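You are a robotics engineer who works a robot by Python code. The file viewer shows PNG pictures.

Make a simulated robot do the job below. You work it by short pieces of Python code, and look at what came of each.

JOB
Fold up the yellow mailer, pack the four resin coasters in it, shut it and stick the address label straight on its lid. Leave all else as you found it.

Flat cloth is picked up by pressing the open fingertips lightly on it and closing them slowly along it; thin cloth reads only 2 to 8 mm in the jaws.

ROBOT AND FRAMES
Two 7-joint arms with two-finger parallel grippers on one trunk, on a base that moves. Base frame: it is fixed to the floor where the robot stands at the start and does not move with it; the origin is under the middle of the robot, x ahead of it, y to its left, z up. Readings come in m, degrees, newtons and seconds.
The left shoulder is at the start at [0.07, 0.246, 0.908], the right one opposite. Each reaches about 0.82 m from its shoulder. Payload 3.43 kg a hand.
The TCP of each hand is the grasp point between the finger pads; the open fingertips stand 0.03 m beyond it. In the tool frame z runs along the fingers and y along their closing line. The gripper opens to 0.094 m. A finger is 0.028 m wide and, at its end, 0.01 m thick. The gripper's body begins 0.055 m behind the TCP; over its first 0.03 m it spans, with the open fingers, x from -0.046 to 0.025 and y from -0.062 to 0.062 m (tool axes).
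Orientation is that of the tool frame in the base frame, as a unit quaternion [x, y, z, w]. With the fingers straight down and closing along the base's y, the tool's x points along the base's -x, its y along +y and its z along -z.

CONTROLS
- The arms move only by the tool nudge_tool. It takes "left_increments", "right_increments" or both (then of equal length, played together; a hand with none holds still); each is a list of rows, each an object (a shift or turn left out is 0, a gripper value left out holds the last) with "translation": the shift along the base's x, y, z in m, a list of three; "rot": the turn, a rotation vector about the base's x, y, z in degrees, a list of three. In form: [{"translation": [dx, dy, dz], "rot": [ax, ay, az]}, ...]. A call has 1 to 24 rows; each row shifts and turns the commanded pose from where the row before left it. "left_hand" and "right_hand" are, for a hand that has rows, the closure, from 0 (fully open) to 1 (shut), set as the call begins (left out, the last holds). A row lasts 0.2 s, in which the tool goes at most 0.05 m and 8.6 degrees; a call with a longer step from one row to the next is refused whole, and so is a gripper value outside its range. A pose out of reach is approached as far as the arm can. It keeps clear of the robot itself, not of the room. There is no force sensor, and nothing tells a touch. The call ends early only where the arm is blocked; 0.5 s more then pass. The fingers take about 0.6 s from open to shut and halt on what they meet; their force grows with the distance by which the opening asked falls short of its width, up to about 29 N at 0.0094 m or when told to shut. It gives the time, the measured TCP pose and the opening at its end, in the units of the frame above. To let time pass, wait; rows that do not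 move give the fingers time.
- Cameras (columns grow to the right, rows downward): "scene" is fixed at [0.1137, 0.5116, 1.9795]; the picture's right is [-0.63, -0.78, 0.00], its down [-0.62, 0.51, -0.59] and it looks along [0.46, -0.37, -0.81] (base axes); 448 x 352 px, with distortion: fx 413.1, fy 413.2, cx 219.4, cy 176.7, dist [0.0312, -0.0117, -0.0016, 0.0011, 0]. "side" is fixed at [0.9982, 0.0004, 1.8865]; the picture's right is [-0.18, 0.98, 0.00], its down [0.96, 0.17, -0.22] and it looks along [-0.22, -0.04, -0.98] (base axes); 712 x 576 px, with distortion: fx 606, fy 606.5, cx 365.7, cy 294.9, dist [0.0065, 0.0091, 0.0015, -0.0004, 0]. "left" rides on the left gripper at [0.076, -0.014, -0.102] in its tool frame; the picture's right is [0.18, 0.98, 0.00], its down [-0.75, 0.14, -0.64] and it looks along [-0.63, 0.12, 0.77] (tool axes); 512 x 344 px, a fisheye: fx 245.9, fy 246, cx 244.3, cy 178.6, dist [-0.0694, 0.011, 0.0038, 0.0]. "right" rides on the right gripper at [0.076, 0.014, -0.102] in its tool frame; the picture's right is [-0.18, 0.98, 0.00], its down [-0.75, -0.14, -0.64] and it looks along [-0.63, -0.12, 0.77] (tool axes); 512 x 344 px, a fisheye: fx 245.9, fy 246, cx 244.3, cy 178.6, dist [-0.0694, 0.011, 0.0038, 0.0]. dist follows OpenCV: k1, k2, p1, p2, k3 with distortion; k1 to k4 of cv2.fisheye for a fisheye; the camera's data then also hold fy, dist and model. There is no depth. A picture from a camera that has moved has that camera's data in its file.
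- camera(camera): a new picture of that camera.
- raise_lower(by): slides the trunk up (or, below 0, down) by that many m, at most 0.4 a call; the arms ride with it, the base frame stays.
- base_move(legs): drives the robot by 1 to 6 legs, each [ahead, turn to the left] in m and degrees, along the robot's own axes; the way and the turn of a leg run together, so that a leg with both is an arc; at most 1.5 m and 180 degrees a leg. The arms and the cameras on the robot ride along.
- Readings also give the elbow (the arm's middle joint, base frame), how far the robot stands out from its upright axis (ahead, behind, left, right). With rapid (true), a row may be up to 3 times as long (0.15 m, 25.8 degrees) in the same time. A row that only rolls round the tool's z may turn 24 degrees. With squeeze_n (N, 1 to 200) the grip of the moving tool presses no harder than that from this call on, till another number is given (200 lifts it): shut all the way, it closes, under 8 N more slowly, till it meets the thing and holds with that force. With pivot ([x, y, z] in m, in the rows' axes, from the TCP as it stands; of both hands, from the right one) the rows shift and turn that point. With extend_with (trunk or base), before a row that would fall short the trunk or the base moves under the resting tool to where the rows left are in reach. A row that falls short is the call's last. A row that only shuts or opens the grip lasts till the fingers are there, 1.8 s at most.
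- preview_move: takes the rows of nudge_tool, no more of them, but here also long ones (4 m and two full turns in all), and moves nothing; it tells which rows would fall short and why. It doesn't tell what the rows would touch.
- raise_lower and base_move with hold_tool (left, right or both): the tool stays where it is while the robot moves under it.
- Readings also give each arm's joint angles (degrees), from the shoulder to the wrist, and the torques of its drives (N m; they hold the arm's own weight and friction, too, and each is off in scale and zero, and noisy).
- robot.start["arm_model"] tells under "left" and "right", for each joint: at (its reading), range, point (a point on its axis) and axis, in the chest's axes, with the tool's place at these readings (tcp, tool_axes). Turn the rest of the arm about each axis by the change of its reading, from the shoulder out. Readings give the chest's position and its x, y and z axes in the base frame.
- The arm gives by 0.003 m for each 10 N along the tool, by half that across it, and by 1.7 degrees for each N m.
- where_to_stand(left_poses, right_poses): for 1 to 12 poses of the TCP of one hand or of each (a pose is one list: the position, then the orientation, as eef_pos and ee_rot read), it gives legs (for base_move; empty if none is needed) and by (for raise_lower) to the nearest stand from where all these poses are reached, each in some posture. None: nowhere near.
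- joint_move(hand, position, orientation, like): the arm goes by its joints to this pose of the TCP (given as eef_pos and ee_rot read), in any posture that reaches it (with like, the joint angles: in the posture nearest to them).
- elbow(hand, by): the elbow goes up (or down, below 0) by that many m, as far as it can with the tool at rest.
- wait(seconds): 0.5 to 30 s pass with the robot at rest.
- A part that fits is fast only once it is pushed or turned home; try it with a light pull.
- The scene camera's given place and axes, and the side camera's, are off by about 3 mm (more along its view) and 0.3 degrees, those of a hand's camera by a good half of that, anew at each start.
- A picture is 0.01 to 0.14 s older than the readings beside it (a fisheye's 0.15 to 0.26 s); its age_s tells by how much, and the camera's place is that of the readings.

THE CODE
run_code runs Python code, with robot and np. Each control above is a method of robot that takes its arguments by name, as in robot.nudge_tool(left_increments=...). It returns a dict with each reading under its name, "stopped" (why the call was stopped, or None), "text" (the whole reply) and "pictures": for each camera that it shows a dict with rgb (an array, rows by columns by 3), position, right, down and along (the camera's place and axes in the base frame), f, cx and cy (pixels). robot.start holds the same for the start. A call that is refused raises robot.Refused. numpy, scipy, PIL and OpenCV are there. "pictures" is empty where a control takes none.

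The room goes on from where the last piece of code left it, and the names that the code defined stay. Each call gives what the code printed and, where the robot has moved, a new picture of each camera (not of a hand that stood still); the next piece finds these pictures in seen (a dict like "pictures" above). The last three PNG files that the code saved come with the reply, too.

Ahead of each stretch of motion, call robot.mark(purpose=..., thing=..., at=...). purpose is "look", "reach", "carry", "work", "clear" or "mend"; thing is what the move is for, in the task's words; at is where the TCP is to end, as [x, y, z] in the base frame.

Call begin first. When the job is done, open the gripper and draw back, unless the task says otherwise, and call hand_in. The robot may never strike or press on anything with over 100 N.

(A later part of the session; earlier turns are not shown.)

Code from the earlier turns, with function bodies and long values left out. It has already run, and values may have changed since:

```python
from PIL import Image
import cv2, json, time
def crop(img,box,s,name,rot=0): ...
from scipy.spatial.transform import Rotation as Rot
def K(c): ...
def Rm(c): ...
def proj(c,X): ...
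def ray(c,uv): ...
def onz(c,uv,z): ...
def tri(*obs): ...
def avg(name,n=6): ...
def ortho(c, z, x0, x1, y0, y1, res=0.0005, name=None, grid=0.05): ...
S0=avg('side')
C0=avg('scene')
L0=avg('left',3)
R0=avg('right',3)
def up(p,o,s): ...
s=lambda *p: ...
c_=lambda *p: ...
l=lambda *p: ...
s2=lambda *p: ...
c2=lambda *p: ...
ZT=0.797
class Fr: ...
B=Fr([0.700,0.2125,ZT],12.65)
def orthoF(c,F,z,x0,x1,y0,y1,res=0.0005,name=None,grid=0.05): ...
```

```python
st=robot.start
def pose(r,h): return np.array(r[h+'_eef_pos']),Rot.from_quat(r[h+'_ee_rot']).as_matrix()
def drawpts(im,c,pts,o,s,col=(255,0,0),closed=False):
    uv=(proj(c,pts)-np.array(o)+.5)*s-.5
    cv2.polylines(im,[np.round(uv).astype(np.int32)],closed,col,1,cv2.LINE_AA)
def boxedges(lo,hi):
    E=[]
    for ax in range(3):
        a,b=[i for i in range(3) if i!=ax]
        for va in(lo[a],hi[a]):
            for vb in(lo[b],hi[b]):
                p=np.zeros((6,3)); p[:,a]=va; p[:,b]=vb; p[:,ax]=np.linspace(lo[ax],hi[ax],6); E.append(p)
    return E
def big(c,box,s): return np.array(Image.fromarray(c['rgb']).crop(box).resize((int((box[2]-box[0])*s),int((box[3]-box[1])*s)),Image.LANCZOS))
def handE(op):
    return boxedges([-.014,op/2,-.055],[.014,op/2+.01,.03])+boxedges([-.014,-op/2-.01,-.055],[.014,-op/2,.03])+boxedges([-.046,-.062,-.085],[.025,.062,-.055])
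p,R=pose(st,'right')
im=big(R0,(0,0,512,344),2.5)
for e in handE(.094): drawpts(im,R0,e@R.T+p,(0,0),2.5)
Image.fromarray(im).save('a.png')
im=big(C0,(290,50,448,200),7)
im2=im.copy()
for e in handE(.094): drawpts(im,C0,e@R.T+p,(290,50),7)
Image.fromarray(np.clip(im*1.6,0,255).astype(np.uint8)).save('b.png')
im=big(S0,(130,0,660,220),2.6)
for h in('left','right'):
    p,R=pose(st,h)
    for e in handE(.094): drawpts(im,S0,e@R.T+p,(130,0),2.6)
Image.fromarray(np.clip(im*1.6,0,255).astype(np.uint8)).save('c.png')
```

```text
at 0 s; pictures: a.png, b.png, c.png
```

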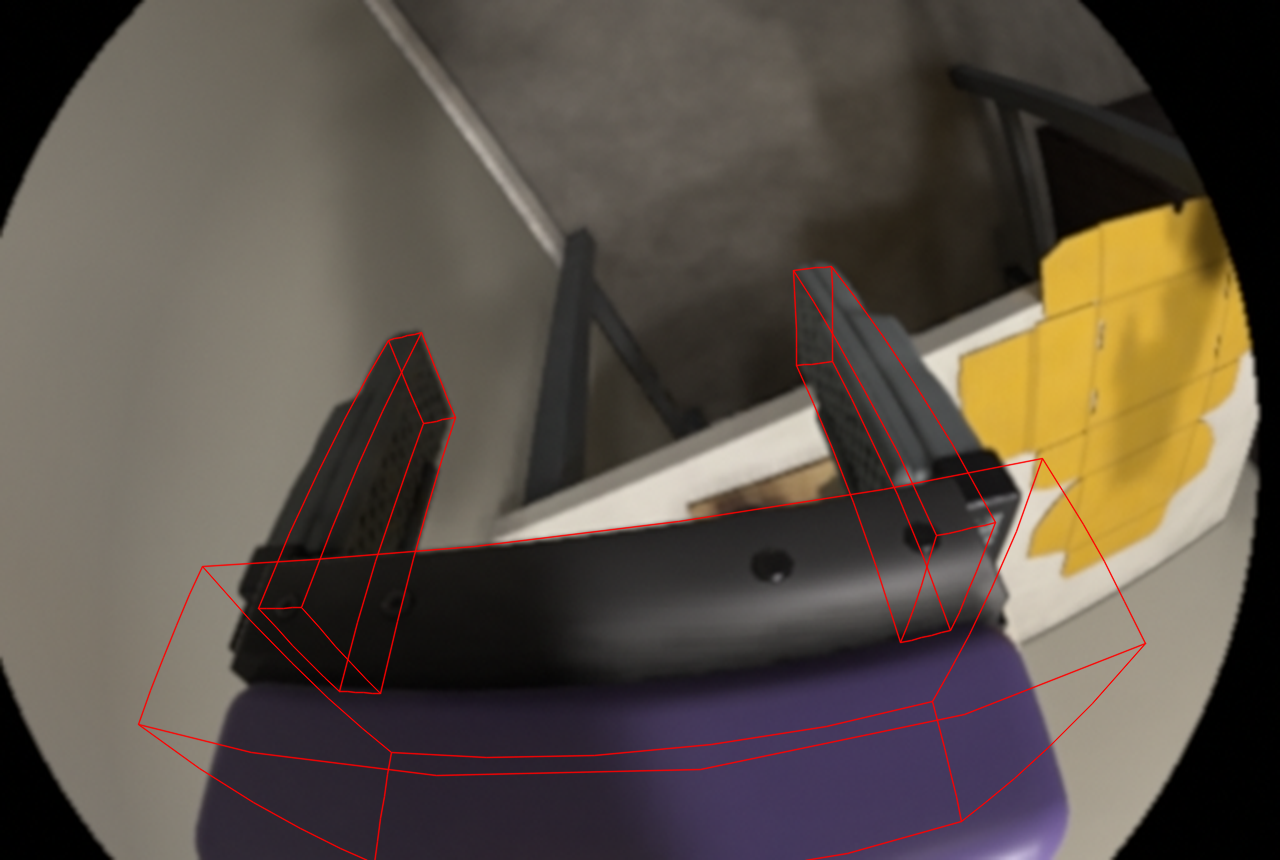

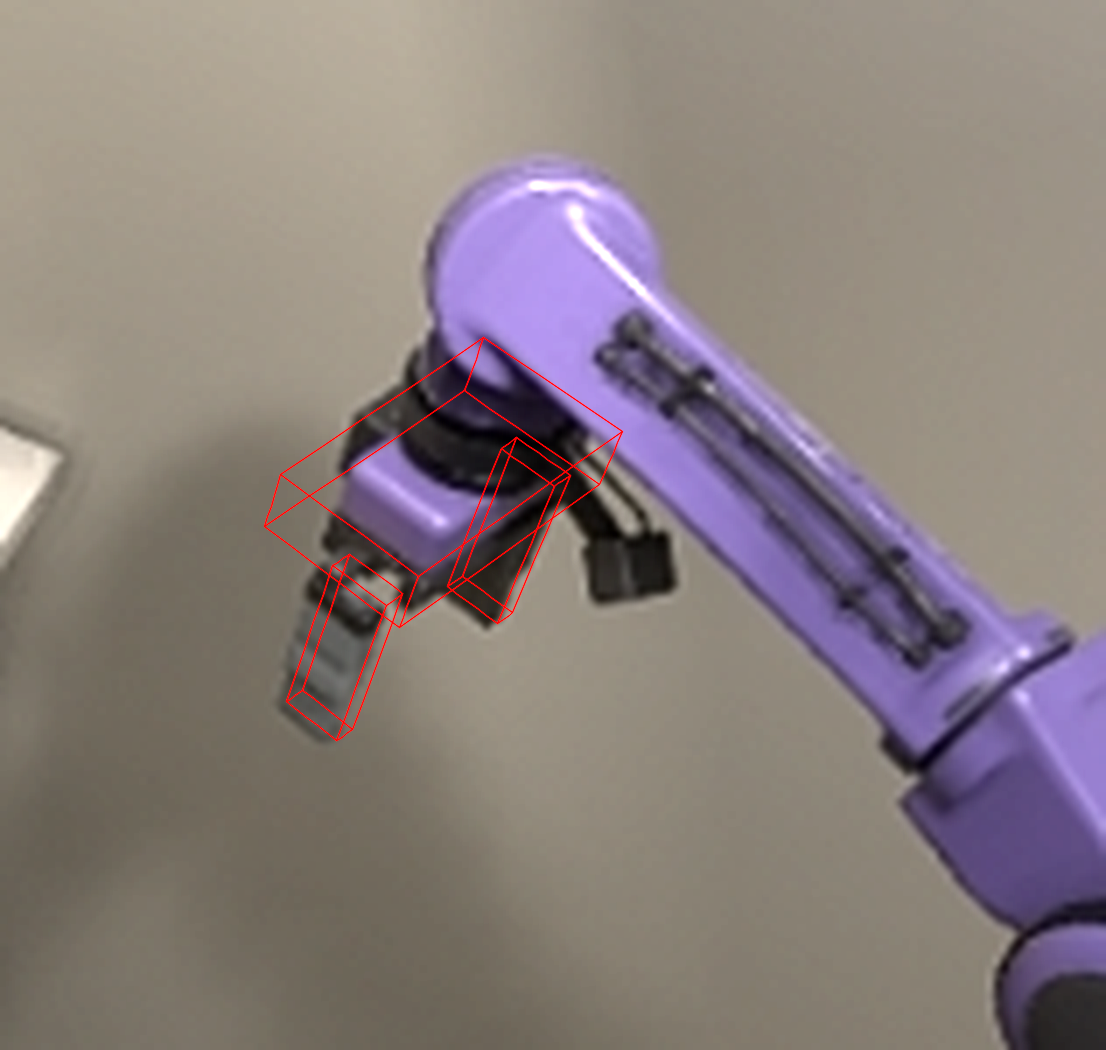

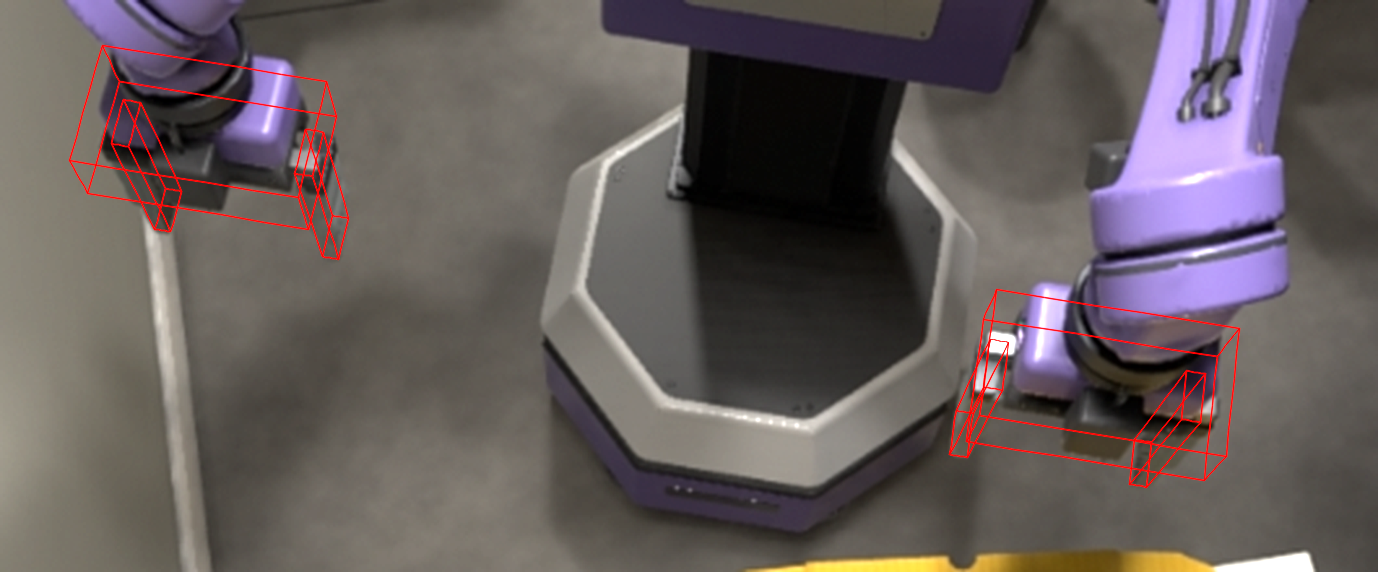

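```python
AM=st['arm_model']
def rv(a,th):
    a=np.array(a)/np.linalg.norm(a); Kx=np.array([[0,-a[2],a[1]],[a[2],0,-a[0]],[-a[1],a[0],0]])
    return np.eye(3)+np.sin(th)*Kx+(1-np.cos(th))*Kx@Kx
def fk(h,q):
    m=AM[h]; R=np.eye(3); t=np.zeros(3); pts=[]; axs=[]
    for i in range(7):
        p=R@np.array(m['point'][i])+t; a=R@np.array(m['axis'][i]); pts.append(p); axs.append(a)
        Ri=rv(a,np.radians(q[i]-m['at'][i])); R=Ri@R; t=Ri@(t-p)+p
    return R@np.array(m['tcp'])+t, R@np.array(m['tool_axes']).T, np.array(pts), np.array(axs)
def ik(h,p,R,q0,it=60):
    q=np.array(q0,float); rg=np.array(AM[h]['range']); mid=rg.mean(1); half=(rg[:,1]-rg[:,0])/2
    for i in range(it):
        pp,RR,pts,axs=fk(h,q)
        e=np.r_[p-pp,0.3*Rot.from_matrix(R@RR.T).as_rotvec()]
        if np.linalg.norm(e)<2e-4 and i>5: break
        J=np.vstack([np.cross(axs,pp-pts).T,0.3*axs.T])
        Ji=J.T@np.linalg.inv(J@J.T+1e-4*np.eye(6))
        z=-0.15*((q-mid)/half)**7
        dq=Ji@e+(np.eye(7)-Ji@J)@z
        dq*=min(1,0.25/np.abs(dq).max())
        q=np.clip(q+np.degrees(dq),rg[:,0]+1,rg[:,1]-1)
    return q,np.linalg.norm(e)
for h in('left','right'):
    p,R,pts,ax=fk(h,st[h+'_joint angles']); print(p,np.linalg.norm(pts[3]-pts[1]),np.linalg.norm(pts[5]-pts[3]))
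print('table corners',onz(S0,(125,293),ZT),onz(S0,(633,212.5),ZT),onz(C0,(4,226),ZT),onz(C0,(299,116),ZT))
print('legs', onz(R0,(232,93),0), onz(R0,(383,30),0), onz(C0,(266,221),0))
print('wall base',onz(S0,(200,150),0),onz(S0,(212,270),0))
im=np.clip(big(C0,(0,150,250,352),4).astype(float)**0.6*9,0,255).astype(np.uint8); Image.fromarray(im).save('a.png')
im=np.clip(big(L0,(256,0,512,344),3).astype(float)**0.6*9,0,255).astype(np.uint8); Image.fromarray(im).save('b.png')
```

```text
[0.57584826 0.18315411 0.16138358] 0.2910001537371704 0.3357758181779353
[ 0.5109314  -0.30966169  0.147806  ] 0.29104729941587415 0.33583141327831606
table corners [ 0.82854507 -0.48019294  0.797     ] [0.50704397 0.42891884 0.797     ] [1.07579378 0.63069518 0.797     ] [ 0.82081102 -0.47197883  0.797     ]
legs [ 0.83409564 -0.43251598  0.        ] [0.55126169 0.39928489 0.        ] [ 0.84609114 -0.41599582  0.        ]
wall base [ 0.18086949 -0.71306091  0.        ] [ 0.58206954 -0.57657761  0.        ]
at 0 s; pictures: a.png, b.png
```

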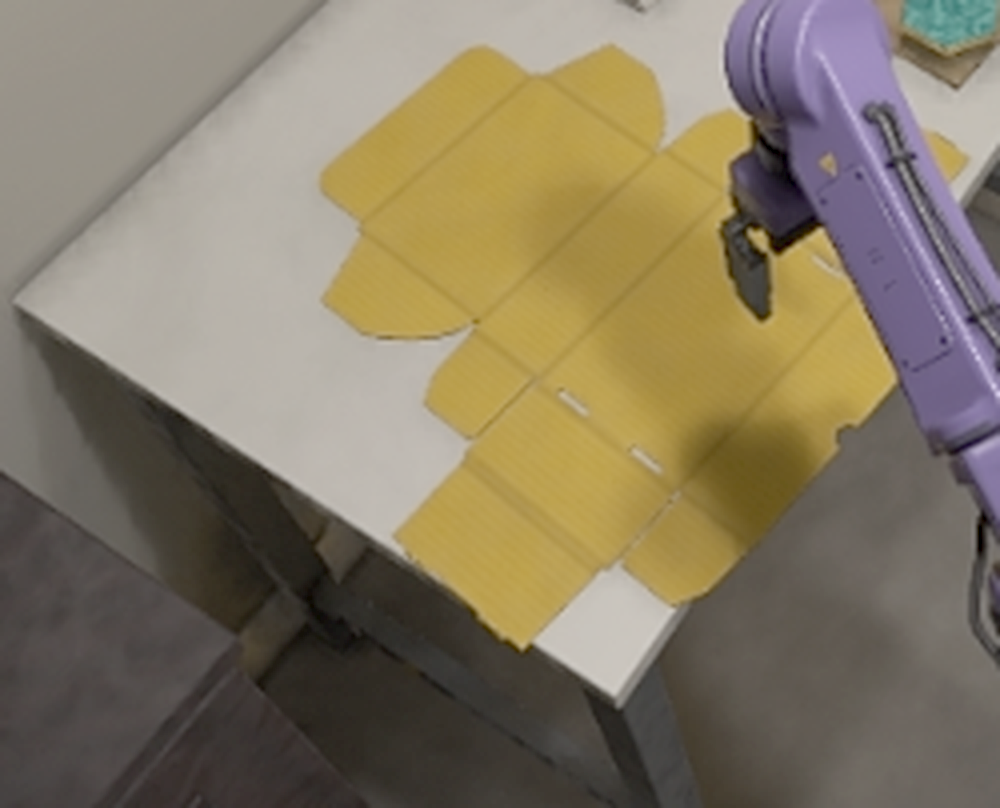

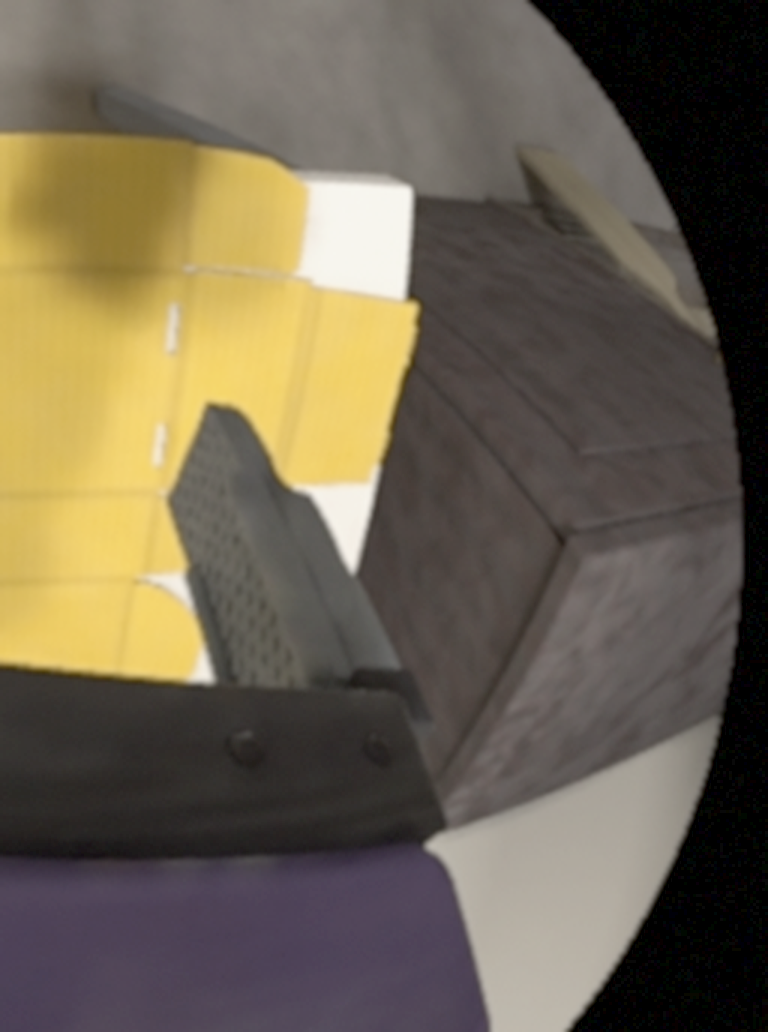

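```python
X,e=tri((C0,up((240,637),(0,150),4)),(L0,up((568,535),(256,0),3))); print(X,e,B.l(X))
print(B.l(onz(C0,up((0,470),(0,150),4),X[2])),B.l(onz(C0,up((80,800),(0,150),4),X[2])))
for p in [[0.82854507,-0.48019294,0.797],[0.50704397,0.42891884,0.797],[1.07579378,0.63069518,0.797],[0.18,-0.713,0],[0.582,-0.5766,0],[0,0,0],[0.551,0.399,0]]: print(B.l(p).round(3))
```

```text
[0.6519 0.6048 0.9051] [array([1.1, 1.8]), array([-0.6,  2.6])] [0.03897924 0.39331097 0.1081    ]
[0.26775609 0.41892534 0.1081    ] [0.04176586 0.51635419 0.1081    ]
[-0.026 -0.704  0.   ]
[-0.141  0.253  0.   ]
[0.458 0.326 0.   ]
[-0.71  -0.789 -0.797]
[-0.288 -0.744 -0.797]
[-0.73  -0.054 -0.797]
[-0.105  0.215 -0.797]
at 0 s; pictures: none, as the robot has not moved
```

```python
def nrm(v): v=np.array(v,float); return v/np.linalg.norm(v)
def ori(z,x):
    z=nrm(z); x=np.array(x,float); x=nrm(x-z*(x@z)); return np.c_[x,np.cross(z,x),z]
def Rx(a): return rv([1,0,0],np.radians(a))
def Ry(a): return rv([0,1,0],np.radians(a))
def Rz(a): return rv([0,0,1],np.radians(a))
def front_pose(psi,phi,v=-0.05,d=0.068,cam=-1,hz=0.002):
    # hinge of back at u=.0745 ; bottom inclined phi ; wall inclined psi
    Hb=np.array([0.0745,v,hz]); Hf=Hb+Ry(phi)@np.array([-0.149,0,0])
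    return Hf+Ry(psi)@np.array([-d,0,0]), Ry(psi)@ori([1,0,0],[0,cam,0])
def chain(h,poses,stand,zc,q0,verbose=False):
    C=Fr([stand[0],stand[1],zc-ZT],stand[2]); q=np.array(q0,float); out=[]
    for p,R in poses:
        q,e=ik(h,C.l(p),C.R.T@R,q); 
        rg=np.array(AM[h]['range']); mar=np.minimum(q-rg[:,0],rg[:,1]-q).min()
        el=C.w(fk(h,q)[2][3]); out.append((e,mar,q.copy(),el))
        if verbose: print(round(e,4),q.round(0),el.round(2))
    return out
def interp(a,b,n):
    r=Rot.from_matrix(b[1]@a[1].T).as_rotvec()
    return [(a[0]+(b[0]-a[0])*t,Rot.from_rotvec(r*t).as_matrix()@a[1]) for t in np.arange(1,n+1)/n]
for su in(-0.54,-0.50,-0.46):
  for zc in(1.0,1.1,1.2,1.25):
    stand=(su,-0.03,0)
    C=Fr([su,-0.03,zc-ZT],0); p,R,_,_=fk('right',st['right_joint angles']); a=(C.w(p),C.R@R)
    pre=front_pose(0,0,d=0.12)
    path=interp(a,pre,10)+[front_pose(s,0) for s in(0,30,60,90,125,90)]+[front_pose(90+f/6,f) for f in(30,60,90,120)]
    o=chain('right',path,stand,zc,st['right_joint angles'])
    print(su,zc,[ (round(x[0],3),int(x[1])) for x in o[9:]])
```

```text
-0.54 1.0 [(np.float64(0.074), 1), (np.float64(0.0), 3), (np.float64(0.0), 8), (np.float64(0.0), 20), (np.float64(0.0), 44), (np.float64(0.0), 25), (np.float64(0.0), 43), (np.float64(0.0), 38), (np.float64(0.0), 25), (np.float64(0.055), 10), (np.float64(0.141), 11)]
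-0.54 1.1 [(np.float64(0.158), 1), (np.float64(0.01), 1), (np.float64(0.0), 16), (np.float64(0.0), 22), (np.float64(0.0), 40), (np.float64(0.0), 23), (np.float64(0.0), 38), (np.float64(0.0), 37), (np.float64(0.0), 28), (np.float64(0.032), 1), (np.float64(0.119), 1)]
-0.54 1.2 [(np.float64(0.153), 1), (np.float64(0.0), 6), (np.float64(0.0), 13), (np.float64(0.0), 26), (np.float64(0.0), 32), (np.float64(0.0), 14), (np.float64(0.0), 30), (np.float64(0.0), 33), (np.float64(0.0), 27), (np.float64(0.026), 4), (np.float64(0.109), 4)]
-0.54 1.25 [(np.float64(0.0), 1), (np.float64(0.0), 7), (np.float64(0.0), 12), (np.float64(0.0), 23), (np.float64(0.0), 29), (np.float64(0.01), 3), (np.float64(0.235), 1), (np.float64(0.307), 1), (np.float64(0.422), 1), (np.float64(0.724), 1), (np.float64(0.751), 1)]
-0.5 1.0 [(np.float64(0.134), 1), (np.float64(0.054), 1), (np.float64(0.0), 3), (np.float64(0.0), 14), (np.float64(0.0), 38), (np.float64(0.0), 33), (np.float64(0.0), 38), (np.float64(0.0), 44), (np.float64(0.0), 33), (np.float64(0.023), 4), (np.float64(0.118), 1)]
-0.5 1.1 [(np.float64(0.238), 1), (np.float64(0.126), 1), (np.float64(0.0), 12), (np.float64(0.0), 16), (np.float64(0.0), 37), (np.float64(0.0), 31), (np.float64(0.0), 37), (np.float64(0.0), 43), (np.float64(0.0), 36), (np.float64(0.0), 14), (np.float64(0.076), 5)]
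-0.5 1.2 [(np.float64(0.322), 1), (np.float64(0.08), 1), (np.float64(0.0), 14), (np.float64(0.0), 24), (np.float64(0.0), 36), (np.float64(0.0), 24), (np.float64(0.0), 33), (np.float64(0.0), 36), (np.float64(0.0), 33), (np.float64(0.0), 17), (np.float64(0.076), 3)]
-0.5 1.25 [(np.float64(0.311), 1), (np.float64(0.0), 3), (np.float64(0.0), 10), (np.float64(0.0), 23), (np.float64(0.0), 30), (np.float64(0.0), 20), (np.float64(0.0), 28), (np.float64(0.0), 32), (np.float64(0.0), 31), (np.float64(0.0), 15), (np.float64(0.081), 1)]
-0.46 1.0 [(np.float64(0.182), 1), (np.float64(0.117), 1), (np.float64(0.005), 1), (np.float64(0.0), 8), (np.float64(0.0), 30), (np.float64(0.0), 38), (np.float64(0.0), 30), (np.float64(0.0), 42), (np.float64(0.0), 38), (np.float64(0.0), 19), (np.float64(0.073), 1)]
-0.46 1.1 [(np.float64(0.283), 1), (np.float64(0.221), 1), (np.float64(0.0), 9), (np.float64(0.0), 10), (np.float64(0.0), 29), (np.float64(0.0), 38), (np.float64(0.0), 29), (np.float64(0.0), 38), (np.float64(0.0), 42), (np.float64(0.0), 27), (np.float64(0.038), 13)]
-0.46 1.2 [(np.float64(0.4), 1), (np.float64(0.289), 1), (np.float64(0.0), 19), (np.float64(0.0), 18), (np.float64(0.0), 35), (np.float64(0.0), 31), (np.float64(0.0), 35), (np.float64(0.0), 39), (np.float64(0.0), 38), (np.float64(0.0), 27), (np.float64(0.04), 1)]
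-0.46 1.25 [(np.float64(0.44), 1), (np.float64(0.214), 1), (np.float64(0.0), 11), (np.float64(0.0), 25), (np.float64(0.0), 33), (np.float64(0.0), 27), (np.float64(0.0), 30), (np.float64(0.0), 35), (np.float64(0.0), 35), (np.float64(0.0), 25), (np.float64(0.045), 1)]
at 0 s; pictures: none, as the robot has not moved
```

```python
def front_pose(psi,phi,v=-0.05,d=0.072,cam=-1,gam=30,hz=0.002,back=0):
    Hb=np.array([0.0745,v,hz]); Hf=Hb+Ry(phi)@np.array([-0.149,0,0])
    R=Ry(psi)@Rz(gam)@ori([1,0,0],[0,cam,0])
    return Hf+Ry(psi)@np.array([-d,0,0])-back*R[:,2], R
def rep(o): return ' '.join('%d/%d'%(x[0]*1000,x[1]) for x in o)
for su in(-0.50,-0.46):
  for zc in(1.05,1.15):
   for gam in(25,40):
    for cam in(-1,1):
        stand=(su,-0.03,0)
        C=Fr([su,-0.03,zc-ZT],0); p,R,_,_=fk('right',st['right_joint angles']); a=(C.w(p),C.R@R)
        pre=front_pose(15,0,cam=cam,gam=gam,back=0.05); pre[0][2]=0.02
        path=interp(a,pre,10)+[front_pose(s,0,cam=cam,gam=gam) for s in(0,15,30,60,90,125,90)]+[front_pose(90+f/6,f,cam=cam,gam=gam) for f in(30,60,90,120)]
        o=chain('right',path,stand,zc,st['right_joint angles'])
        print(su,zc,gam,cam,rep(o[9:]),o[10][2].round(0),o[10][3].round(2))
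```

```text
-0.5 1.05 25 -1 32/1 0/12 0/2 29/1 0/5 0/9 7/1 0/5 0/6 0/1 36/1 59/3 [  96.   -1.   29.  132. -138. -150.  113.] [-0.14 -0.26  0.26]
-0.5 1.05 25 1 35/1 0/12 3/1 132/1 340/1 475/1 579/1 475/1 524/1 557/1 588/1 615/1 [  37.   45.   78.  132.  141.  -85. -148.] [-0.3  -0.46  0.07]
-0.5 1.05 40 -1 79/1 67/1 60/1 38/1 208/1 387/1 464/1 387/1 555/1 667/1 755/1 824/1 [ 146.  146.  -30.  134. -139.   -5. -127.] [-0.55 -0.43  0.03]
-0.5 1.05 40 1 45/1 0/10 0/2 104/1 0/1 0/22 0/21 0/25 0/34 0/36 0/39 46/1 [  68.   45.   52.  133.  140.  -79. -133.] [-0.23 -0.47  0.15]
-0.5 1.15 25 -1 0/14 0/14 0/12 0/11 0/5 0/14 0/1 0/8 0/6 0/4 24/1 47/1 [  80.   -6.   21.  113. -142. -149.  118.] [-0.15 -0.23  0.28]
-0.5 1.15 25 1 0/12 0/25 0/11 47/1 321/1 426/1 530/1 426/1 471/1 506/1 535/1 562/1 [  42.   36.   64.  113.  139.  -93. -129.] [-0.27 -0.42  0.16]
-0.5 1.15 40 -1 0/9 0/8 0/5 16/1 0/2 0/30 0/9 0/25 0/17 0/12 0/8 35/1 [  86.  -15.   10.  114. -151. -142.  124.] [-0.15 -0.2   0.31]
-0.5 1.15 40 1 0/14 0/27 0/18 0/3 0/1 0/30 0/26 0/30 0/35 0/39 0/40 39/1 [  62.   34.   45.  114.  137.  -88. -117.] [-0.22 -0.42  0.22]
-0.46 1.05 25 -1 46/1 0/8 11/1 72/1 25/1 0/20 0/49 0/20 0/29 0/45 0/39 22/3 [  84.    8.   33.  134. -148. -155.  102.] [-0.11 -0.3   0.2 ]
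-0.46 1.05 25 1 53/1 0/9 12/1 105/1 302/1 435/1 564/1 435/1 508/1 555/1 587/1 610/1 [  34.   44.   74.  134.  137.  -90. -148.] [-0.27 -0.46  0.06]
-0.46 1.05 40 -1 116/1 45/1 97/1 97/1 180/1 334/1 412/1 334/1 521/1 636/1 712/1 775/1 [ 139.  146.  -32.  137. -132.    1. -142.] [-0.53 -0.43  0.05]
-0.46 1.05 40 1 77/1 0/7 25/1 117/1 433/1 465/1 601/1 465/1 540/1 589/1 593/1 594/1 [  63.   46.   51.  137.  137.  -84. -136.] [-0.2  -0.47  0.14]
-0.46 1.15 25 -1 0/10 0/7 0/16 0/7 0/5 0/14 0/2 0/15 0/8 0/5 0/1 15/1 [  73.   -1.   24.  115. -145. -157.  115.] [-0.12 -0.26  0.24]
-0.46 1.15 25 1 0/13 0/28 0/16 19/1 284/1 429/1 524/1 429/1 478/1 511/1 533/1 553/1 [  33.   38.   67.  115.  133.  -93. -132.] [-0.26 -0.43  0.14]
-0.46 1.15 40 -1 0/1 0/3 74/1 47/1 42/1 224/1 365/1 224/1 345/1 505/1 620/1 708/1 [ 157.  143.  -48.  117. -135.   26. -142.] [-0.47 -0.43  0.12]
-0.46 1.15 40 1 0/12 0/27 0/16 0/6 22/1 0/22 0/33 0/22 0/26 0/42 0/41 0/22 [  53.   38.   49.  117.  131.  -87. -123.] [-0.21 -0.44  0.19]
at 0 s; pictures: none, as the robot has not moved
```

```python
def rvv(a,th):
    a=nrm(a); Kx=np.array([[0,-a[2],a[1]],[a[2],0,-a[0]],[-a[1],a[0],0]])
    return np.eye(3)+np.sin(th)[:,None,None]*Kx+(1-np.cos(th))[:,None,None]*(Kx@Kx)
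def ang1(a,u,v):
    u=u-(u@a)[...,None]*a; v=v-(v@a)[...,None]*a
    return np.arctan2(np.cross(u,v)@a,(u*v).sum(-1))
def dec3(a1,a2,a3,R,sgn):
    q=R@a3; c=a1@a2; al=(c*(a2@a3)-q@a1)/(c*c-1); be=(c*(q@a1)-a2@a3)/(c*c-1); n=np.cross(a1,a2)
    g2=(1-al**2-be**2-2*al*be*c)/(n@n); ok=g2>=0
    z=al[:,None]*a1+be[:,None]*a2+sgn*np.sqrt(np.maximum(g2,0))[:,None]*n
    t2=ang1(a2,np.broadcast_to(a3,z.shape),z); t1=ang1(a1,z,q)
    R3=(rvv(a1,t1)@rvv(a2,t2)).transpose(0,2,1)@R
    e=nrm(np.cross(a3,a2)); t3=ang1(a3,np.broadcast_to(e,z.shape),R3@e)
    return np.c_[t1,t2,t3],ok
SW=np.radians(np.arange(-180,180,4.))
def allik(h,p,R):
    m=AM[h]; A=[nrm(a) for a in m['axis']]; Pn=np.array(m['point']); S=Pn[1]; W0=Pn[5]; R0=np.array(m['tool_axes']).T; at=np.array(m['at']); rg=np.array(m['range'])
    W=p-0.19*R[:,2]; D=np.linalg.norm(W-S)
    t=np.radians(np.linspace(8,150,143)-at[3]); Ws=rvv(A[3],t)@(W0-Pn[3])+Pn[3]; ds=np.linalg.norm(Ws-S,axis=1)
    if D>ds.max() or D<ds.min(): return None
    t4=np.interp(-D,-ds,t); R4=rv(A[3],t4); w=nrm(R4@(W0-Pn[3])+Pn[3]-S); n=nrm(W-S)
    F0=ori(w,Pn[3]-S); F1=ori(n,[0,0,1]); Rs=rvv(n,SW)@(F1@F0.T)
    Rw=(Rs@R4).transpose(0,2,1)@(R@R0.T); out=[]
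    for s1 in(1,-1):
        a,ok1=dec3(A[0],A[1],A[2],Rs,s1)
        for s2 in(1,-1):
            b,ok2=dec3(A[4],A[5],A[6],Rw,s2)
            q=np.degrees(np.c_[a,np.full(len(SW),t4),b])+at; mid=rg.mean(1); q=(q-mid+180)%360-180+mid
            mar=np.minimum(q-rg[:,0],rg[:,1]-q).min(1); mar[~(ok1&ok2)]=-99
            out.append(np.c_[q,mar,Rs@(Pn[3]-S)+S])
    o=np.vstack(out); return o[o[:,7]>0]
def dp(h,poses,stand,zc,q0=None,step=28,verbose=False):
    C=Fr([stand[0],stand[1],zc-ZT],stand[2]); prev=None; sg=1 if h=='left' else -1; hist=[]
    if q0 is not None: prev=np.array([q0],float); val=np.array([99.])
    for i,(p,R) in enumerate(poses):
        o=allik(h,C.l(p),C.R.T@R)
        if o is not None: o=o[o[:,9]*sg>0.17]
        if o is None or not len(o): return ('unreach',i)
        if prev is None: v=o[:,7]; bk=None
        else:
            d=np.abs(o[:,None,:7]-prev[None,:,:7]).max(2); M=np.where(d<step,val[None]-d*0.002,-1); bk=M.argmax(1); v=np.minimum(M.max(1),o[:,7])
        if v.max()<0: return ('cut',i)
        prev=o; val=v; hist.append((o,bk))
    k=val.argmax(); best=val[k]; Q=[]
    for o,bk in hist[::-1]:
        Q.append(np.r_[o[k,:8],C.w(o[k,8:])]); k=bk[k] if bk is not None else 0
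    if verbose:
        for q in Q[::-1][::verbose]: print(q[:8].round(0),q[8:].round(2))
    return round(float(best),1)
for su in(-0.50,-0.46):
  for zc in(1.05,1.15,1.25):
   for gam in(0,25,40):
    r=[]
    for cam in(-1,1):
        stand=(su,-0.03,0)
        C=Fr([su,-0.03,zc-ZT],0); p,R,_,_=fk('right',st['right_joint angles']); a=(C.w(p),C.R@R)
        pre=front_pose(15,0,cam=cam,gam=gam,back=0.05); pre[0][2]=0.02
        path=interp(a,pre,20)+interp(pre,front_pose(0,0,cam=cam,gam=gam),4)+[front_pose(s,0,cam=cam,gam=gam) for s in list(range(0,126,5))+[115,105,95,90]]+[front_pose(90,f,cam=cam,gam=gam) for f in range(5,65,5)]
        r.append((dp('right',path,stand,zc,st['right_joint angles']),dp('right',path[20:],stand,zc)))
    print(su,zc,gam,r)
```

```text
-0.5 1.05 0 [(('unreach', 11), 6.3), (('unreach', 9), 6.3)]
-0.5 1.05 25 [(('unreach', 9), ('unreach', 9)), (('unreach', 10), ('unreach', 9))]
-0.5 1.05 40 [(('unreach', 9), ('unreach', 0)), (('unreach', 11), ('unreach', 0))]
-0.5 1.15 0 [(('unreach', 11), 15.4), (('unreach', 9), 15.4)]
-0.5 1.15 25 [(('unreach', 9), 8.2), (('unreach', 10), 8.3)]
-0.5 1.15 40 [(('unreach', 8), 4.8), (('unreach', 11), 9.6)]
-0.5 1.25 0 [(0.3, 14.8), (('unreach', 9), 23.9)]
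-0.5 1.25 25 [(('unreach', 8), 3.3), (('unreach', 10), 22.7)]
-0.5 1.25 40 [(('unreach', 8), 18.3), (('cut', 26), 25.2)]
-0.46 1.05 0 [(('unreach', 10), ('cut', 16)), (('unreach', 9), ('cut', 16))]
-0.46 1.05 25 [(('unreach', 9), ('unreach', 0)), (('unreach', 10), ('unreach', 0))]
-0.46 1.05 40 [(('unreach', 8), ('unreach', 0)), (('unreach', 10), ('unreach', 0))]
-0.46 1.15 0 [(('unreach', 10), 11.3), (('unreach', 8), 11.3)]
-0.46 1.15 25 [(('unreach', 8), 3.4), (('unreach', 9), 3.4)]
-0.46 1.15 40 [(('unreach', 8), 0.2), (('unreach', 10), 4.3)]
-0.46 1.25 0 [(('unreach', 9), 11.6), (('unreach', 8), 24.0)]
-0.46 1.25 25 [(('unreach', 8), 2.1), (('unreach', 9), 17.9)]
-0.46 1.25 40 [(('unreach', 7), 14.1), (('unreach', 10), 20.0)]
at 0 s; pictures: none, as the robot has not moved
```

```python
def back_pose(phi,eta,op,sg=1,s=0.06,vt=0.10,z0=0.0):
    sd=np.array([np.cos(np.radians(phi)),0,np.sin(np.radians(phi))]); n=np.array([-sd[2],0,sd[0]])
    z=-sg*np.array([0,1,0])*np.cos(np.radians(eta))-sd*np.sin(np.radians(eta))
    R=ori(z,sd); tip=np.array([0.0745,sg*vt,z0])+s*sd+n*op/2
    return tip-0.03*R[:,2],R
def side_ori(el,sg=1): return ori([0,-sg*np.cos(np.radians(el)),-np.sin(np.radians(el))],[-1,0,0])
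def tipP(tip,R): return np.array(tip,float)-0.03*R[:,2],R
def dense(ws,dp_=0.02,da=5):
    out=[ws[0]]
    for a,b in zip(ws[:-1],ws[1:]):
        n=max(1,int(np.ceil(max(np.linalg.norm(b[0]-a[0])/dp_,np.degrees(Rot.from_matrix(b[1]@a[1].T).magnitude())/da)-1e-9)))
        out+=interp(a,b,n)
    return out
LP=dense([back_pose(5,0,.094,z0=.015,vt=.2),back_pose(5,0,.094,z0=.015),back_pose(45,15,.094),back_pose(90,25,.04),back_pose(120,25,.03),back_pose(90,30,.04,vt=.16),
  tipP((0.03,0.09,0.04),ori([.3,-.7,-.6],[0,0,1])),tipP((0,0.2,0.1),ori([.3,-.7,-.6],[0,0,1])),tipP((-0.09,0.165,0.04),ori([.2,-.5,-.8],[-1,0,1])),tipP((-0.03,0.09,0.04),ori([0,-.5,-.8],[-1,0,0])),
  tipP((-0.02,0.3,0.05),side_ori(40)),tipP((-0.02,0.26,-0.01),side_ori(25)),tipP((0,0.13,0.12),side_ori(60)),tipP((0,0.07,0.09),side_ori(70)),tipP((0,0.11,0.015),side_ori(90))])
def RP(cam,gam):
    return dense([front_pose(0,0,cam=cam,gam=gam,back=0.05)]+[front_pose(s,0,cam=cam,gam=gam) for s in (0,30,60,90,120,90)]+[front_pose(100,30,cam=cam,gam=gam)])
for stand in[(-0.47,-0.11,-12.65),(-0.50,-0.11,-12.65),(-0.47,-0.05,-12.65),(-0.50,-0.05,-12.65),(-0.47,-0.0,-20),(-0.49,-0.03,0)]:
  for zc in(1.12,1.18,1.25):
    print(stand,zc,'L',dp('left',LP,stand,zc),'R',[(gam,[dp('right',RP(cam,gam),stand,zc) for cam in(-1,1)]) for gam in(0,20,35)])
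```

```text
(-0.47, -0.11, -12.65) 1.12 L ('cut', 74) R [(0, [('unreach', 24), ('unreach', 24)]), (20, [8.3, 15.9]), (35, [14.8, 18.6])]
(-0.47, -0.11, -12.65) 1.18 L ('unreach', 0) R [(0, [('unreach', 23), ('unreach', 23)]), (20, [('cut', 11), ('unreach', 27)]), (35, [13.5, 22.8])]
(-0.47, -0.11, -12.65) 1.25 L ('unreach', 0) R [(0, [('cut', 14), ('unreach', 23)]), (20, [('cut', 12), ('unreach', 26)]), (35, [11.9, 17.5])]
(-0.5, -0.11, -12.65) 1.12 L ('unreach', 0) R [(0, [('unreach', 22), ('unreach', 22)]), (20, [('unreach', 27), ('unreach', 27)]), (35, [13.6, 20.1])]
(-0.5, -0.11, -12.65) 1.18 L ('unreach', 0) R [(0, [('unreach', 22), ('unreach', 22)]), (20, [('cut', 10), ('unreach', 26)]), (35, [12.2, 16.7])]
(-0.5, -0.11, -12.65) 1.25 L ('unreach', 0) R [(0, [('cut', 13), ('unreach', 21)]), (20, [('cut', 18), ('unreach', 25)]), (35, [('unreach', 27), ('unreach', 27)])]
(-0.47, -0.05, -12.65) 1.12 L ('cut', 76) R [(0, [14.2, 14.2]), (20, [11.0, 12.5]), (35, [10.3, 11.6])]
(-0.47, -0.05, -12.65) 1.18 L ('cut', 76) R [(0, [('unreach', 27), ('unreach', 27)]), (20, [2.8, 19.8]), (35, [4.9, 19.5])]
(-0.47, -0.05, -12.65) 1.25 L ('unreach', 0) R [(0, [('unreach', 26), ('unreach', 26)]), (20, [0.1, 19.9]), (35, [13.0, 28.1])]
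(-0.5, -0.05, -12.65) 1.12 L ('cut', 76) R [(0, [('unreach', 26), ('unreach', 26)]), (20, [6.4, 16.5]), (35, [10.9, 16.0])]
(-0.5, -0.05, -12.65) 1.18 L ('unreach', 0) R [(0, [('unreach', 26), ('unreach', 26)]), (20, [('cut', 9), 18.4]), (35, [11.6, 23.9])]
(-0.5, -0.05, -12.65) 1.25 L ('unreach', 0) R [(0, [('unreach', 25), ('unreach', 25)]), (20, [('cut', 19), ('unreach', 27)]), (35, [16.7, 21.0])]
(-0.47, -0.0, -20) 1.12 L ('unreach', 61) R [(0, [('unreach', 27), ('unreach', 27)]), (20, [5.1, 11.4]), (35, [12.3, 12.3])]
(-0.47, -0.0, -20) 1.18 L 0.0 R [(0, [('unreach', 26), ('unreach', 26)]), (20, [('cut', 9), 19.1]), (35, [12.8, 20.5])]
(-0.47, -0.0, -20) 1.25 L ('unreach', 0) R [(0, [('unreach', 25), ('unreach', 25)]), (20, [4.9, 13.7]), (35, [21.6, 21.7])]
(-0.49, -0.03, 0) 1.12 L ('unreach', 0) R [(0, [11.7, 11.7]), (20, [4.5, 4.5]), (35, [('cut', 11), 3.9])]
(-0.49, -0.03, 0) 1.18 L ('unreach', 0) R [(0, [18.3, 18.3]), (20, [7.8, 11.9]), (35, [1.8, 12.1])]
(-0.49, -0.03, 0) 1.25 L ('unreach', 0) R [(0, [6.8, 27.6]), (20, [10.4, 22.1]), (35, [11.3, 23.0])]
at 0 s; pictures: none, as the robot has not moved
```

```python
def best(h,P,stand,zc):
    C=Fr([stand[0],stand[1],zc-ZT],stand[2]); o=allik(h,C.l(P[0]),C.R.T@P[1]); sg=1 if h=='left' else -1
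    if o is None: return 'far'
    o=o[o[:,9]*sg>0.17]; r=[]
    for s in(1,-1):
        oo=o[o[:,5]*s>0]
        r.append(str(oo[oo[:,7].argmax(),:8].round(0).astype(int)) if len(oo) else '-')
    return r
keys=[back_pose(5,0,.094,z0=.015),back_pose(45,15,.094),back_pose(90,25,.04),back_pose(120,25,.03),
  tipP((0.03,0.09,0.04),ori([.3,-.7,-.6],[0,0,1])),tipP((-0.09,0.165,0.04),ori([.2,-.5,-.8],[-1,0,1])),tipP((-0.03,0.09,0.04),ori([0,-.5,-.8],[-1,0,0])),
  tipP((-0.02,0.3,0.05),side_ori(40)),tipP((-0.02,0.26,-0.01),side_ori(25)),tipP((0,0.13,0.12),side_ori(60)),tipP((0,0.07,0.09),side_ori(70)),tipP((0,0.11,0.015),side_ori(90))]
for k in keys: print(best('left',k,(-0.47,-0.05,-12.65),1.15))
print('chest front',onz(S0,(440,22),0.85),onz(S0,(440,22),0.75))
```

```text
['[  90   19  -17   58 -139  138 -116   25]', '[  89   42   22   58   90 -109  157   15]']
['[ 46  62 113  70 132  94 -93  32]', '[ 103   40   10   70   77 -104  113   59]']
['[  47   78  107   95  138   62 -120   26]', '[ 62  78  89  95  -4 -61  90  49]']
['[ 120   30  -16  107 -125   83  133   37]', '[ 37  85 106 107   4 -42  40  37]']
['[ 85  89  63 120 116  22 -65  24]', '[ 85  89  63 120 -52 -22 126  24]']
['[ -55   44 -143  140   54   80 -141    4]', '[ -55   44 -143  140  -80  -80   84    4]']
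['[ 142   27   -9  125 -144   28  120   19]', '[ 54  86 103 125 -65 -58  57  19]']
['[ 73 101  77  94 124  81 136  36]', '[ 119   27  -43   94   92 -102  -50   50]']
['[151 108   1  82 119  89 127  19]', '[101  85  28  82  21 -81 -23  62]']
['[ 148    1  -25  122 -139   61  108   22]', '[148  91  25 122 -50 -76  59  22]']
['[  56   74  117  123   65   86 -147   21]', '[ 56  74 117 123 -65 -86  83  21]']
['[  65   67   97  118   45   97 -145   26]', '[  48   65  116  118  -78 -105   96   26]']
chest front [0.20294773 0.00611983 0.85      ] [0.12622296 0.00667168 0.75      ]
at 0 s; pictures: none, as the robot has not moved
```

```python
def rows_from(cur,poses):
    rows=[]; p,R=cur
    for q,Q in poses:
        rows.append({'translation':[float(x) for x in q-p],'rot':[float(x) for x in np.degrees(Rot.from_matrix(Q@R.T).as_rotvec())]}); p,R=q,Q
    return rows
def prev_virtual(h,poses,stand,zc,last=st):
    C=Fr([stand[0],stand[1],zc-ZT],stand[2]); cp=np.array(last['chest position']); CA=np.array(last['chest axes']).T
    W=[(CA@C.l(p)+cp,CA@C.R.T@R) for p,R in poses]
    return robot.preview_move(**{h+'_increments':rows_from(pose(last,h),W)})
stand=(-0.49,-0.05,-10); zc=1.2
for cam in(1,-1):
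  for gam in(15,30):
    g=dict(cam=cam,gam=gam)
    mid=front_pose(45,0,back=0.04,**g); mid=(mid[0]+[0,-0.05,0.12],mid[1])
    path=[mid,front_pose(0,0,back=0.05,**g)]+[front_pose(s,0,**g) for s in (0,15,30,45,60,75,90,120,90)]+[front_pose(100,30,**g)]
    r=prev_virtual('right',path,stand,zc); print(cam,gam,r['text'][:900]); 
print({k:v for k,v in r.items() if k!='text'})
```

```text
1 15 right hand would fall short: row 1, 2, 3, 4, 5, 6, 9, 10, 11, 12 (row 1: joint 4 at its end (1 is at the shoulder); short by 0.124 m and 21.0 degrees; another posture of the arm reaches the last pose; with extend_with the robot looks for a place from which the rows are in reach)
1 30 right hand would fall short: row 1, 2, 3, 4 (row 1: joint 4 at its end (1 is at the shoulder); short by 0.107 m and 19.0 degrees; another posture of the arm reaches the last pose; with extend_with the robot looks for a place from which the rows are in reach)
-1 15 right hand would fall short: row 1, 2, 3, 4 (row 1: joint 4 at its end (1 is at the shoulder); short by 0.141 m and 32.0 degrees; another posture of the arm reaches the last pose; with extend_with the robot looks for a place from which the rows are in reach)
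-1 30 right hand would fall short: row 1, 2, 3, 4, 5, 6 (row 1: joint 4 at its end (1 is at the shoulder); short by 0.171 m and 41.0 degrees; another posture of the arm reaches the last pose; with extend_with the robot looks for a place from which the rows are in reach)
{'stopped': None, 'right hand would fall short': 'row 1, 2, 3, 4, 5, 6 (row 1: joint 4 at its end (1 is at the shoulder); short by 0.171 m and 41.0 degrees; another posture of the arm reaches the last pose; with extend_with the robot looks for a place from which the rows are in reach)', 'pictures': {}}
at 0 s; pictures: scene, side
```

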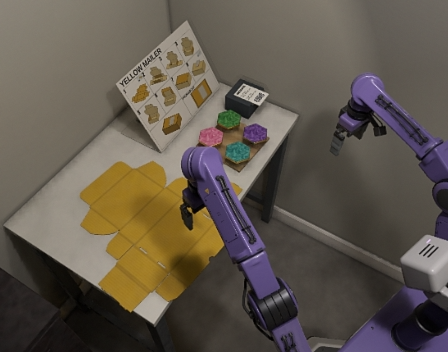

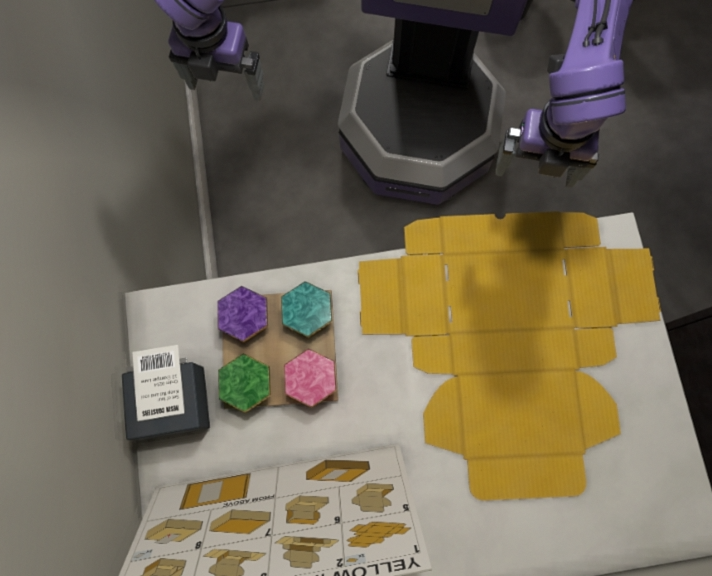

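```python
def jpath(h,q0,q1,stand,zc,n):
    C=Fr([stand[0],stand[1],zc-ZT],stand[2]); out=[]
    for t in np.arange(1,n+1)/n:
        p,R,_,_=fk(h,np.array(q0)*(1-t)+np.array(q1)*t); out.append((C.w(p),C.R@R))
    return out
def wristpath(a,b,n,S):
    # interpolate the wrist on a sphere-like path round the shoulder S
    Wa=a[0]-0.19*a[1][:,2]-S; Wb=b[0]-0.19*b[1][:,2]-S; out=[]
    for t,(p,R) in zip(np.arange(1,n+1)/n,interp(a,b,n)):
        W=nrm(nrm(Wa)*(1-t)+nrm(Wb)*t)*(np.linalg.norm(Wa)*(1-t)+np.linalg.norm(Wb)*t)+S
        out.append((W+0.19*R[:,2],R))
    return out
for zc in(1.2,1.25):
 C=Fr([stand[0],stand[1],zc-ZT],stand[2]); p,R,_,_=fk('right',st['right_joint angles']); a=(C.w(p),C.R@R); S=C.w([0.07,-0.246,0])
 for cam in(1,-1):
  for gam in(15,30):
    g=dict(cam=cam,gam=gam)
    pre=front_pose(0,0,back=0.05,**g)
    wp=wristpath(a,pre,8,S)
    path=wp+[front_pose(s,0,**g) for s in (0,15,30,45,60,75,90,120,90)]+[front_pose(100,30,**g)]
    r=prev_virtual('right',path,stand,zc); print(zc,cam,gam,r['text'][:200]); 
print(np.array([w[0] for w in wp]).round(3))
```

```text
1.2 1 15 every row is in reach
1.2 1 30 every row is in reach
1.2 -1 15 every row is in reach
1.2 -1 30 right hand would fall short: row 8 (row 8: joint 2, 7 at its end (1 is at the shoulder); short by 0.008 m and 2.0 degrees; another posture of the arm reaches the last pose; with extend_with the robot 
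1.25 1 15 every row is in reach
1.25 1 30 every row is in reach
1.25 -1 15 every row is in reach
1.25 -1 30 every row is in reach
[[ 0.035 -0.448  0.543]
 [ 0.117 -0.431  0.46 ]
 [ 0.181 -0.386  0.333]
 [ 0.178 -0.313  0.171]
 [ 0.094 -0.233  0.043]
 [-0.015 -0.169 -0.009]
 [-0.11  -0.118 -0.013]
 [-0.19  -0.075  0.002]]
at 0 s; pictures: scene, side
```

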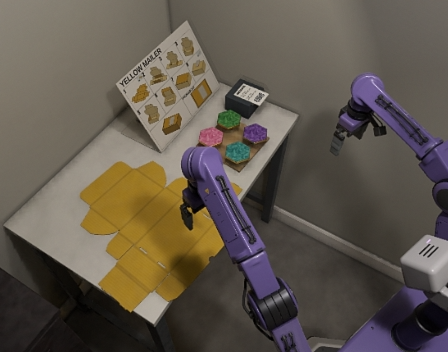

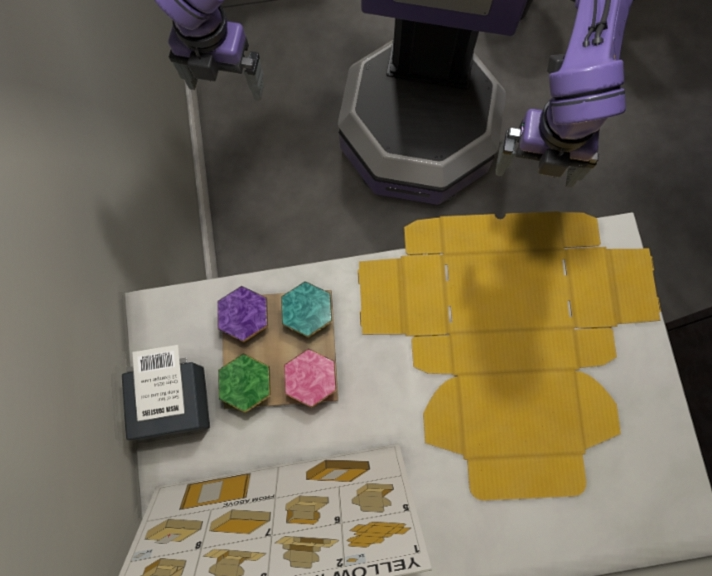

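```python
from scipy.interpolate import PchipInterpolator, CubicSpline
from scipy.spatial.transform import RotationSpline
def smooth(ws,dp_=0.04,da=7.5,n=None,ease=True):
    # flowing path through way poses; returns the poses after the first
    d=[max(np.linalg.norm(b[0]-a[0])/dp_,np.degrees(Rot.from_matrix(b[1]@a[1].T).magnitude())/da,1e-3) for a,b in zip(ws[:-1],ws[1:])]
    t=np.r_[0,np.cumsum(d)]
    Pp=PchipInterpolator(t,np.array([w[0] for w in ws]))
    qs=[Rot.from_matrix(w[1]).as_quat() for w in ws]
    for i in range(1,len(qs)):
        if qs[i]@qs[i-1]<0: qs[i]=-qs[i]
    Pq=PchipInterpolator(t,np.array(qs))
    tt=np.linspace(0,t[-1],600); ps=Pp(tt); rs=Rot.from_quat(Pq(tt))
    ds=np.maximum(np.linalg.norm(np.diff(ps,axis=0),axis=1)/dp_,np.degrees((rs[1:]*rs[:-1].inv()).magnitude())/da); s=np.r_[0,np.cumsum(ds+1e-9)]
    if n is None: n=max(1,int(np.ceil(s[-1]+(0.8 if ease else 0)-1e-3)))
    w=np.ones(n)
    if ease and n>2: w[0]=0.7; w[-1]=0.5
    k=np.interp(np.cumsum(w)/w.sum()*s[-1],s,tt)
    return [(Pp(x),Rot.from_quat(Pq(x)).as_matrix()) for x in k]
stand=(-0.49,-0.05,-10)
for zc in(1.2,1.25):
 C=Fr([stand[0],stand[1],zc-ZT],stand[2]); p,R,_,_=fk('right',st['right_joint angles']); a=(C.w(p),C.R@R)
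 for cam in(1,-1):
  for gam in(20,30):
    g=dict(cam=cam,gam=gam)
    pre=front_pose(0,0,back=0.06,**g)
    wp=smooth([a,(np.array([-0.11,-0.09,0.15]),front_pose(60,0,**g)[1]),(np.array([-0.195,-0.075,0.05]),front_pose(25,0,**g)[1]),pre],n=12)
    path=wp+[front_pose(s,0,**g) for s in (0,15,30,45,60,75,90,120,90)]+[front_pose(100,30,**g)]
    r=prev_virtual('right',path,stand,zc); print(zc,cam,gam,r['text'][:200],dp('right',dense([a]+path),stand,zc,st['right_joint angles'])); 
```

```text
1.2 1 20 right hand would fall short: row 10 (row 10: the arm would meet the robot's body; short by 0.036 m and 13.0 degrees; another posture of the arm reaches the last pose; with extend_with the robot looks  9.4
1.2 1 30 every row is in reach 9.2
1.2 -1 20 right hand would fall short: row 19 (row 19: the arm would meet the robot's body; short by 0.015 m and 12.0 degrees; another posture of the arm reaches the last pose; with extend_with the robot looks  2.8
1.2 -1 30 right hand would fall short: row 9 (row 9: joint 5 at its end (1 is at the shoulder); short by 0.007 m and 2.0 degrees; another posture of the arm reaches the last pose; with extend_with the robot loo ('cut', 46)
1.25 1 20 right hand would fall short: row 11 (row 11: the arm would meet the robot's body; short by 0.028 m and 14.0 degrees; another posture of the arm reaches the last pose; with extend_with the robot looks  9.4
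1.25 1 30 every row is in reach 9.4
1.25 -1 20 right hand would fall short: row 19, 20, 21, 22 (row 19: the arm would meet the robot's body; short by 0.01 m and 7.0 degrees; another posture of the arm reaches the last pose; with extend_with the ro ('cut', 51)
1.25 -1 30 every row is in reach 3.6
at 0 s; pictures: scene, side
```

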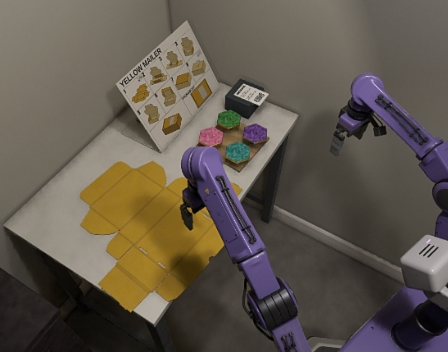

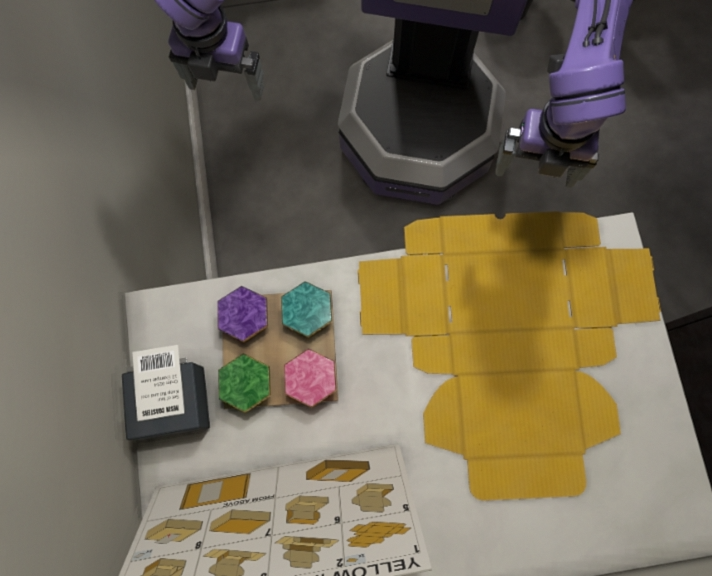

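```python
for stand in[(-0.48,-0.105,-10),(-0.49,-0.05,-10)]:
 for zc in(1.15,1.2):
  C=Fr([stand[0],stand[1],zc-ZT],stand[2]); p,R,_,_=fk('right',st['right_joint angles']); a=(C.w(p),C.R@R)
  for gam in(30,36):
    g=dict(cam=1,gam=gam)
    pre=front_pose(0,0,back=0.06,**g)
    wp=smooth([a,(np.array([-0.11,-0.09,0.15]),front_pose(60,0,**g)[1]),(np.array([-0.195,-0.075,0.05]),front_pose(25,0,**g)[1]),pre],n=12)
    path=wp+[front_pose(s,0,**g) for s in (0,15,30,45,60,75,90,120,90)]+[front_pose(100,30,**g)]
    r=prev_virtual('right',path,stand,zc); print(stand,zc,gam,r['text'][:130]); 
  p,R,_,_=fk('left',st['left_joint angles']); a=(C.w(p),C.R@R)
  path=smooth([a,(np.array([0.1,0.22,0.2]),back_pose(45,15,.094)[1]),back_pose(5,-10,.094,z0=.015,vt=.2)],n=5)+[back_pose(5,-10,.094,z0=.015),back_pose(45,10,.094),back_pose(90,25,.04),back_pose(120,25,.03),back_pose(90,30,.04,vt=.16),
  tipP((0.03,0.09,0.04),ori([.3,-.7,-.6],[0,0,1])),tipP((0,0.2,0.1),ori([.3,-.7,-.6],[0,0,1])),tipP((-0.09,0.165,0.04),ori([0,-.7,-.7],[-1,0,1])),tipP((-0.03,0.09,0.04),ori([0,-.7,-.7],[-1,0,0])),
  tipP((-0.02,0.3,0.05),side_ori(40)),tipP((-0.02,0.26,-0.01),side_ori(25)),tipP((0,0.13,0.12),side_ori(60)),tipP((0,0.07,0.09),side_ori(70)),tipP((0,0.11,0.015),side_ori(90))]
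  r=prev_virtual('left',path,stand,zc); print('  L',r['text'][:230]); 
```

```text
(-0.48, -0.105, -10) 1.15 30 every row is in reach
(-0.48, -0.105, -10) 1.15 36 every row is in reach
  L left hand would fall short: row 5 (row 5: joint 7 at its end (1 is at the shoulder); short by 0.012 m and 4.0 degrees; another posture of the arm reaches the last pose; with extend_with the robot looks for a place from which the r
(-0.48, -0.105, -10) 1.2 30 right hand would fall short: row 11 (row 11: the arm would meet the robot's body; short by 0.014 m and 7.0 degrees; another postur
(-0.48, -0.105, -10) 1.2 36 every row is in reach
  L left hand would fall short: row 5 (row 5: joint 7 at its end (1 is at the shoulder); short by 0.043 m and 16.0 degrees; another posture of the arm reaches the last pose; with extend_with the robot looks for a place from which the 
(-0.49, -0.05, -10) 1.15 30 every row is in reach
(-0.49, -0.05, -10) 1.15 36 every row is in reach
  L every row is in reach
(-0.49, -0.05, -10) 1.2 30 every row is in reach
(-0.49, -0.05, -10) 1.2 36 every row is in reach
  L every row is in reach
at 0 s; pictures: scene, side
```

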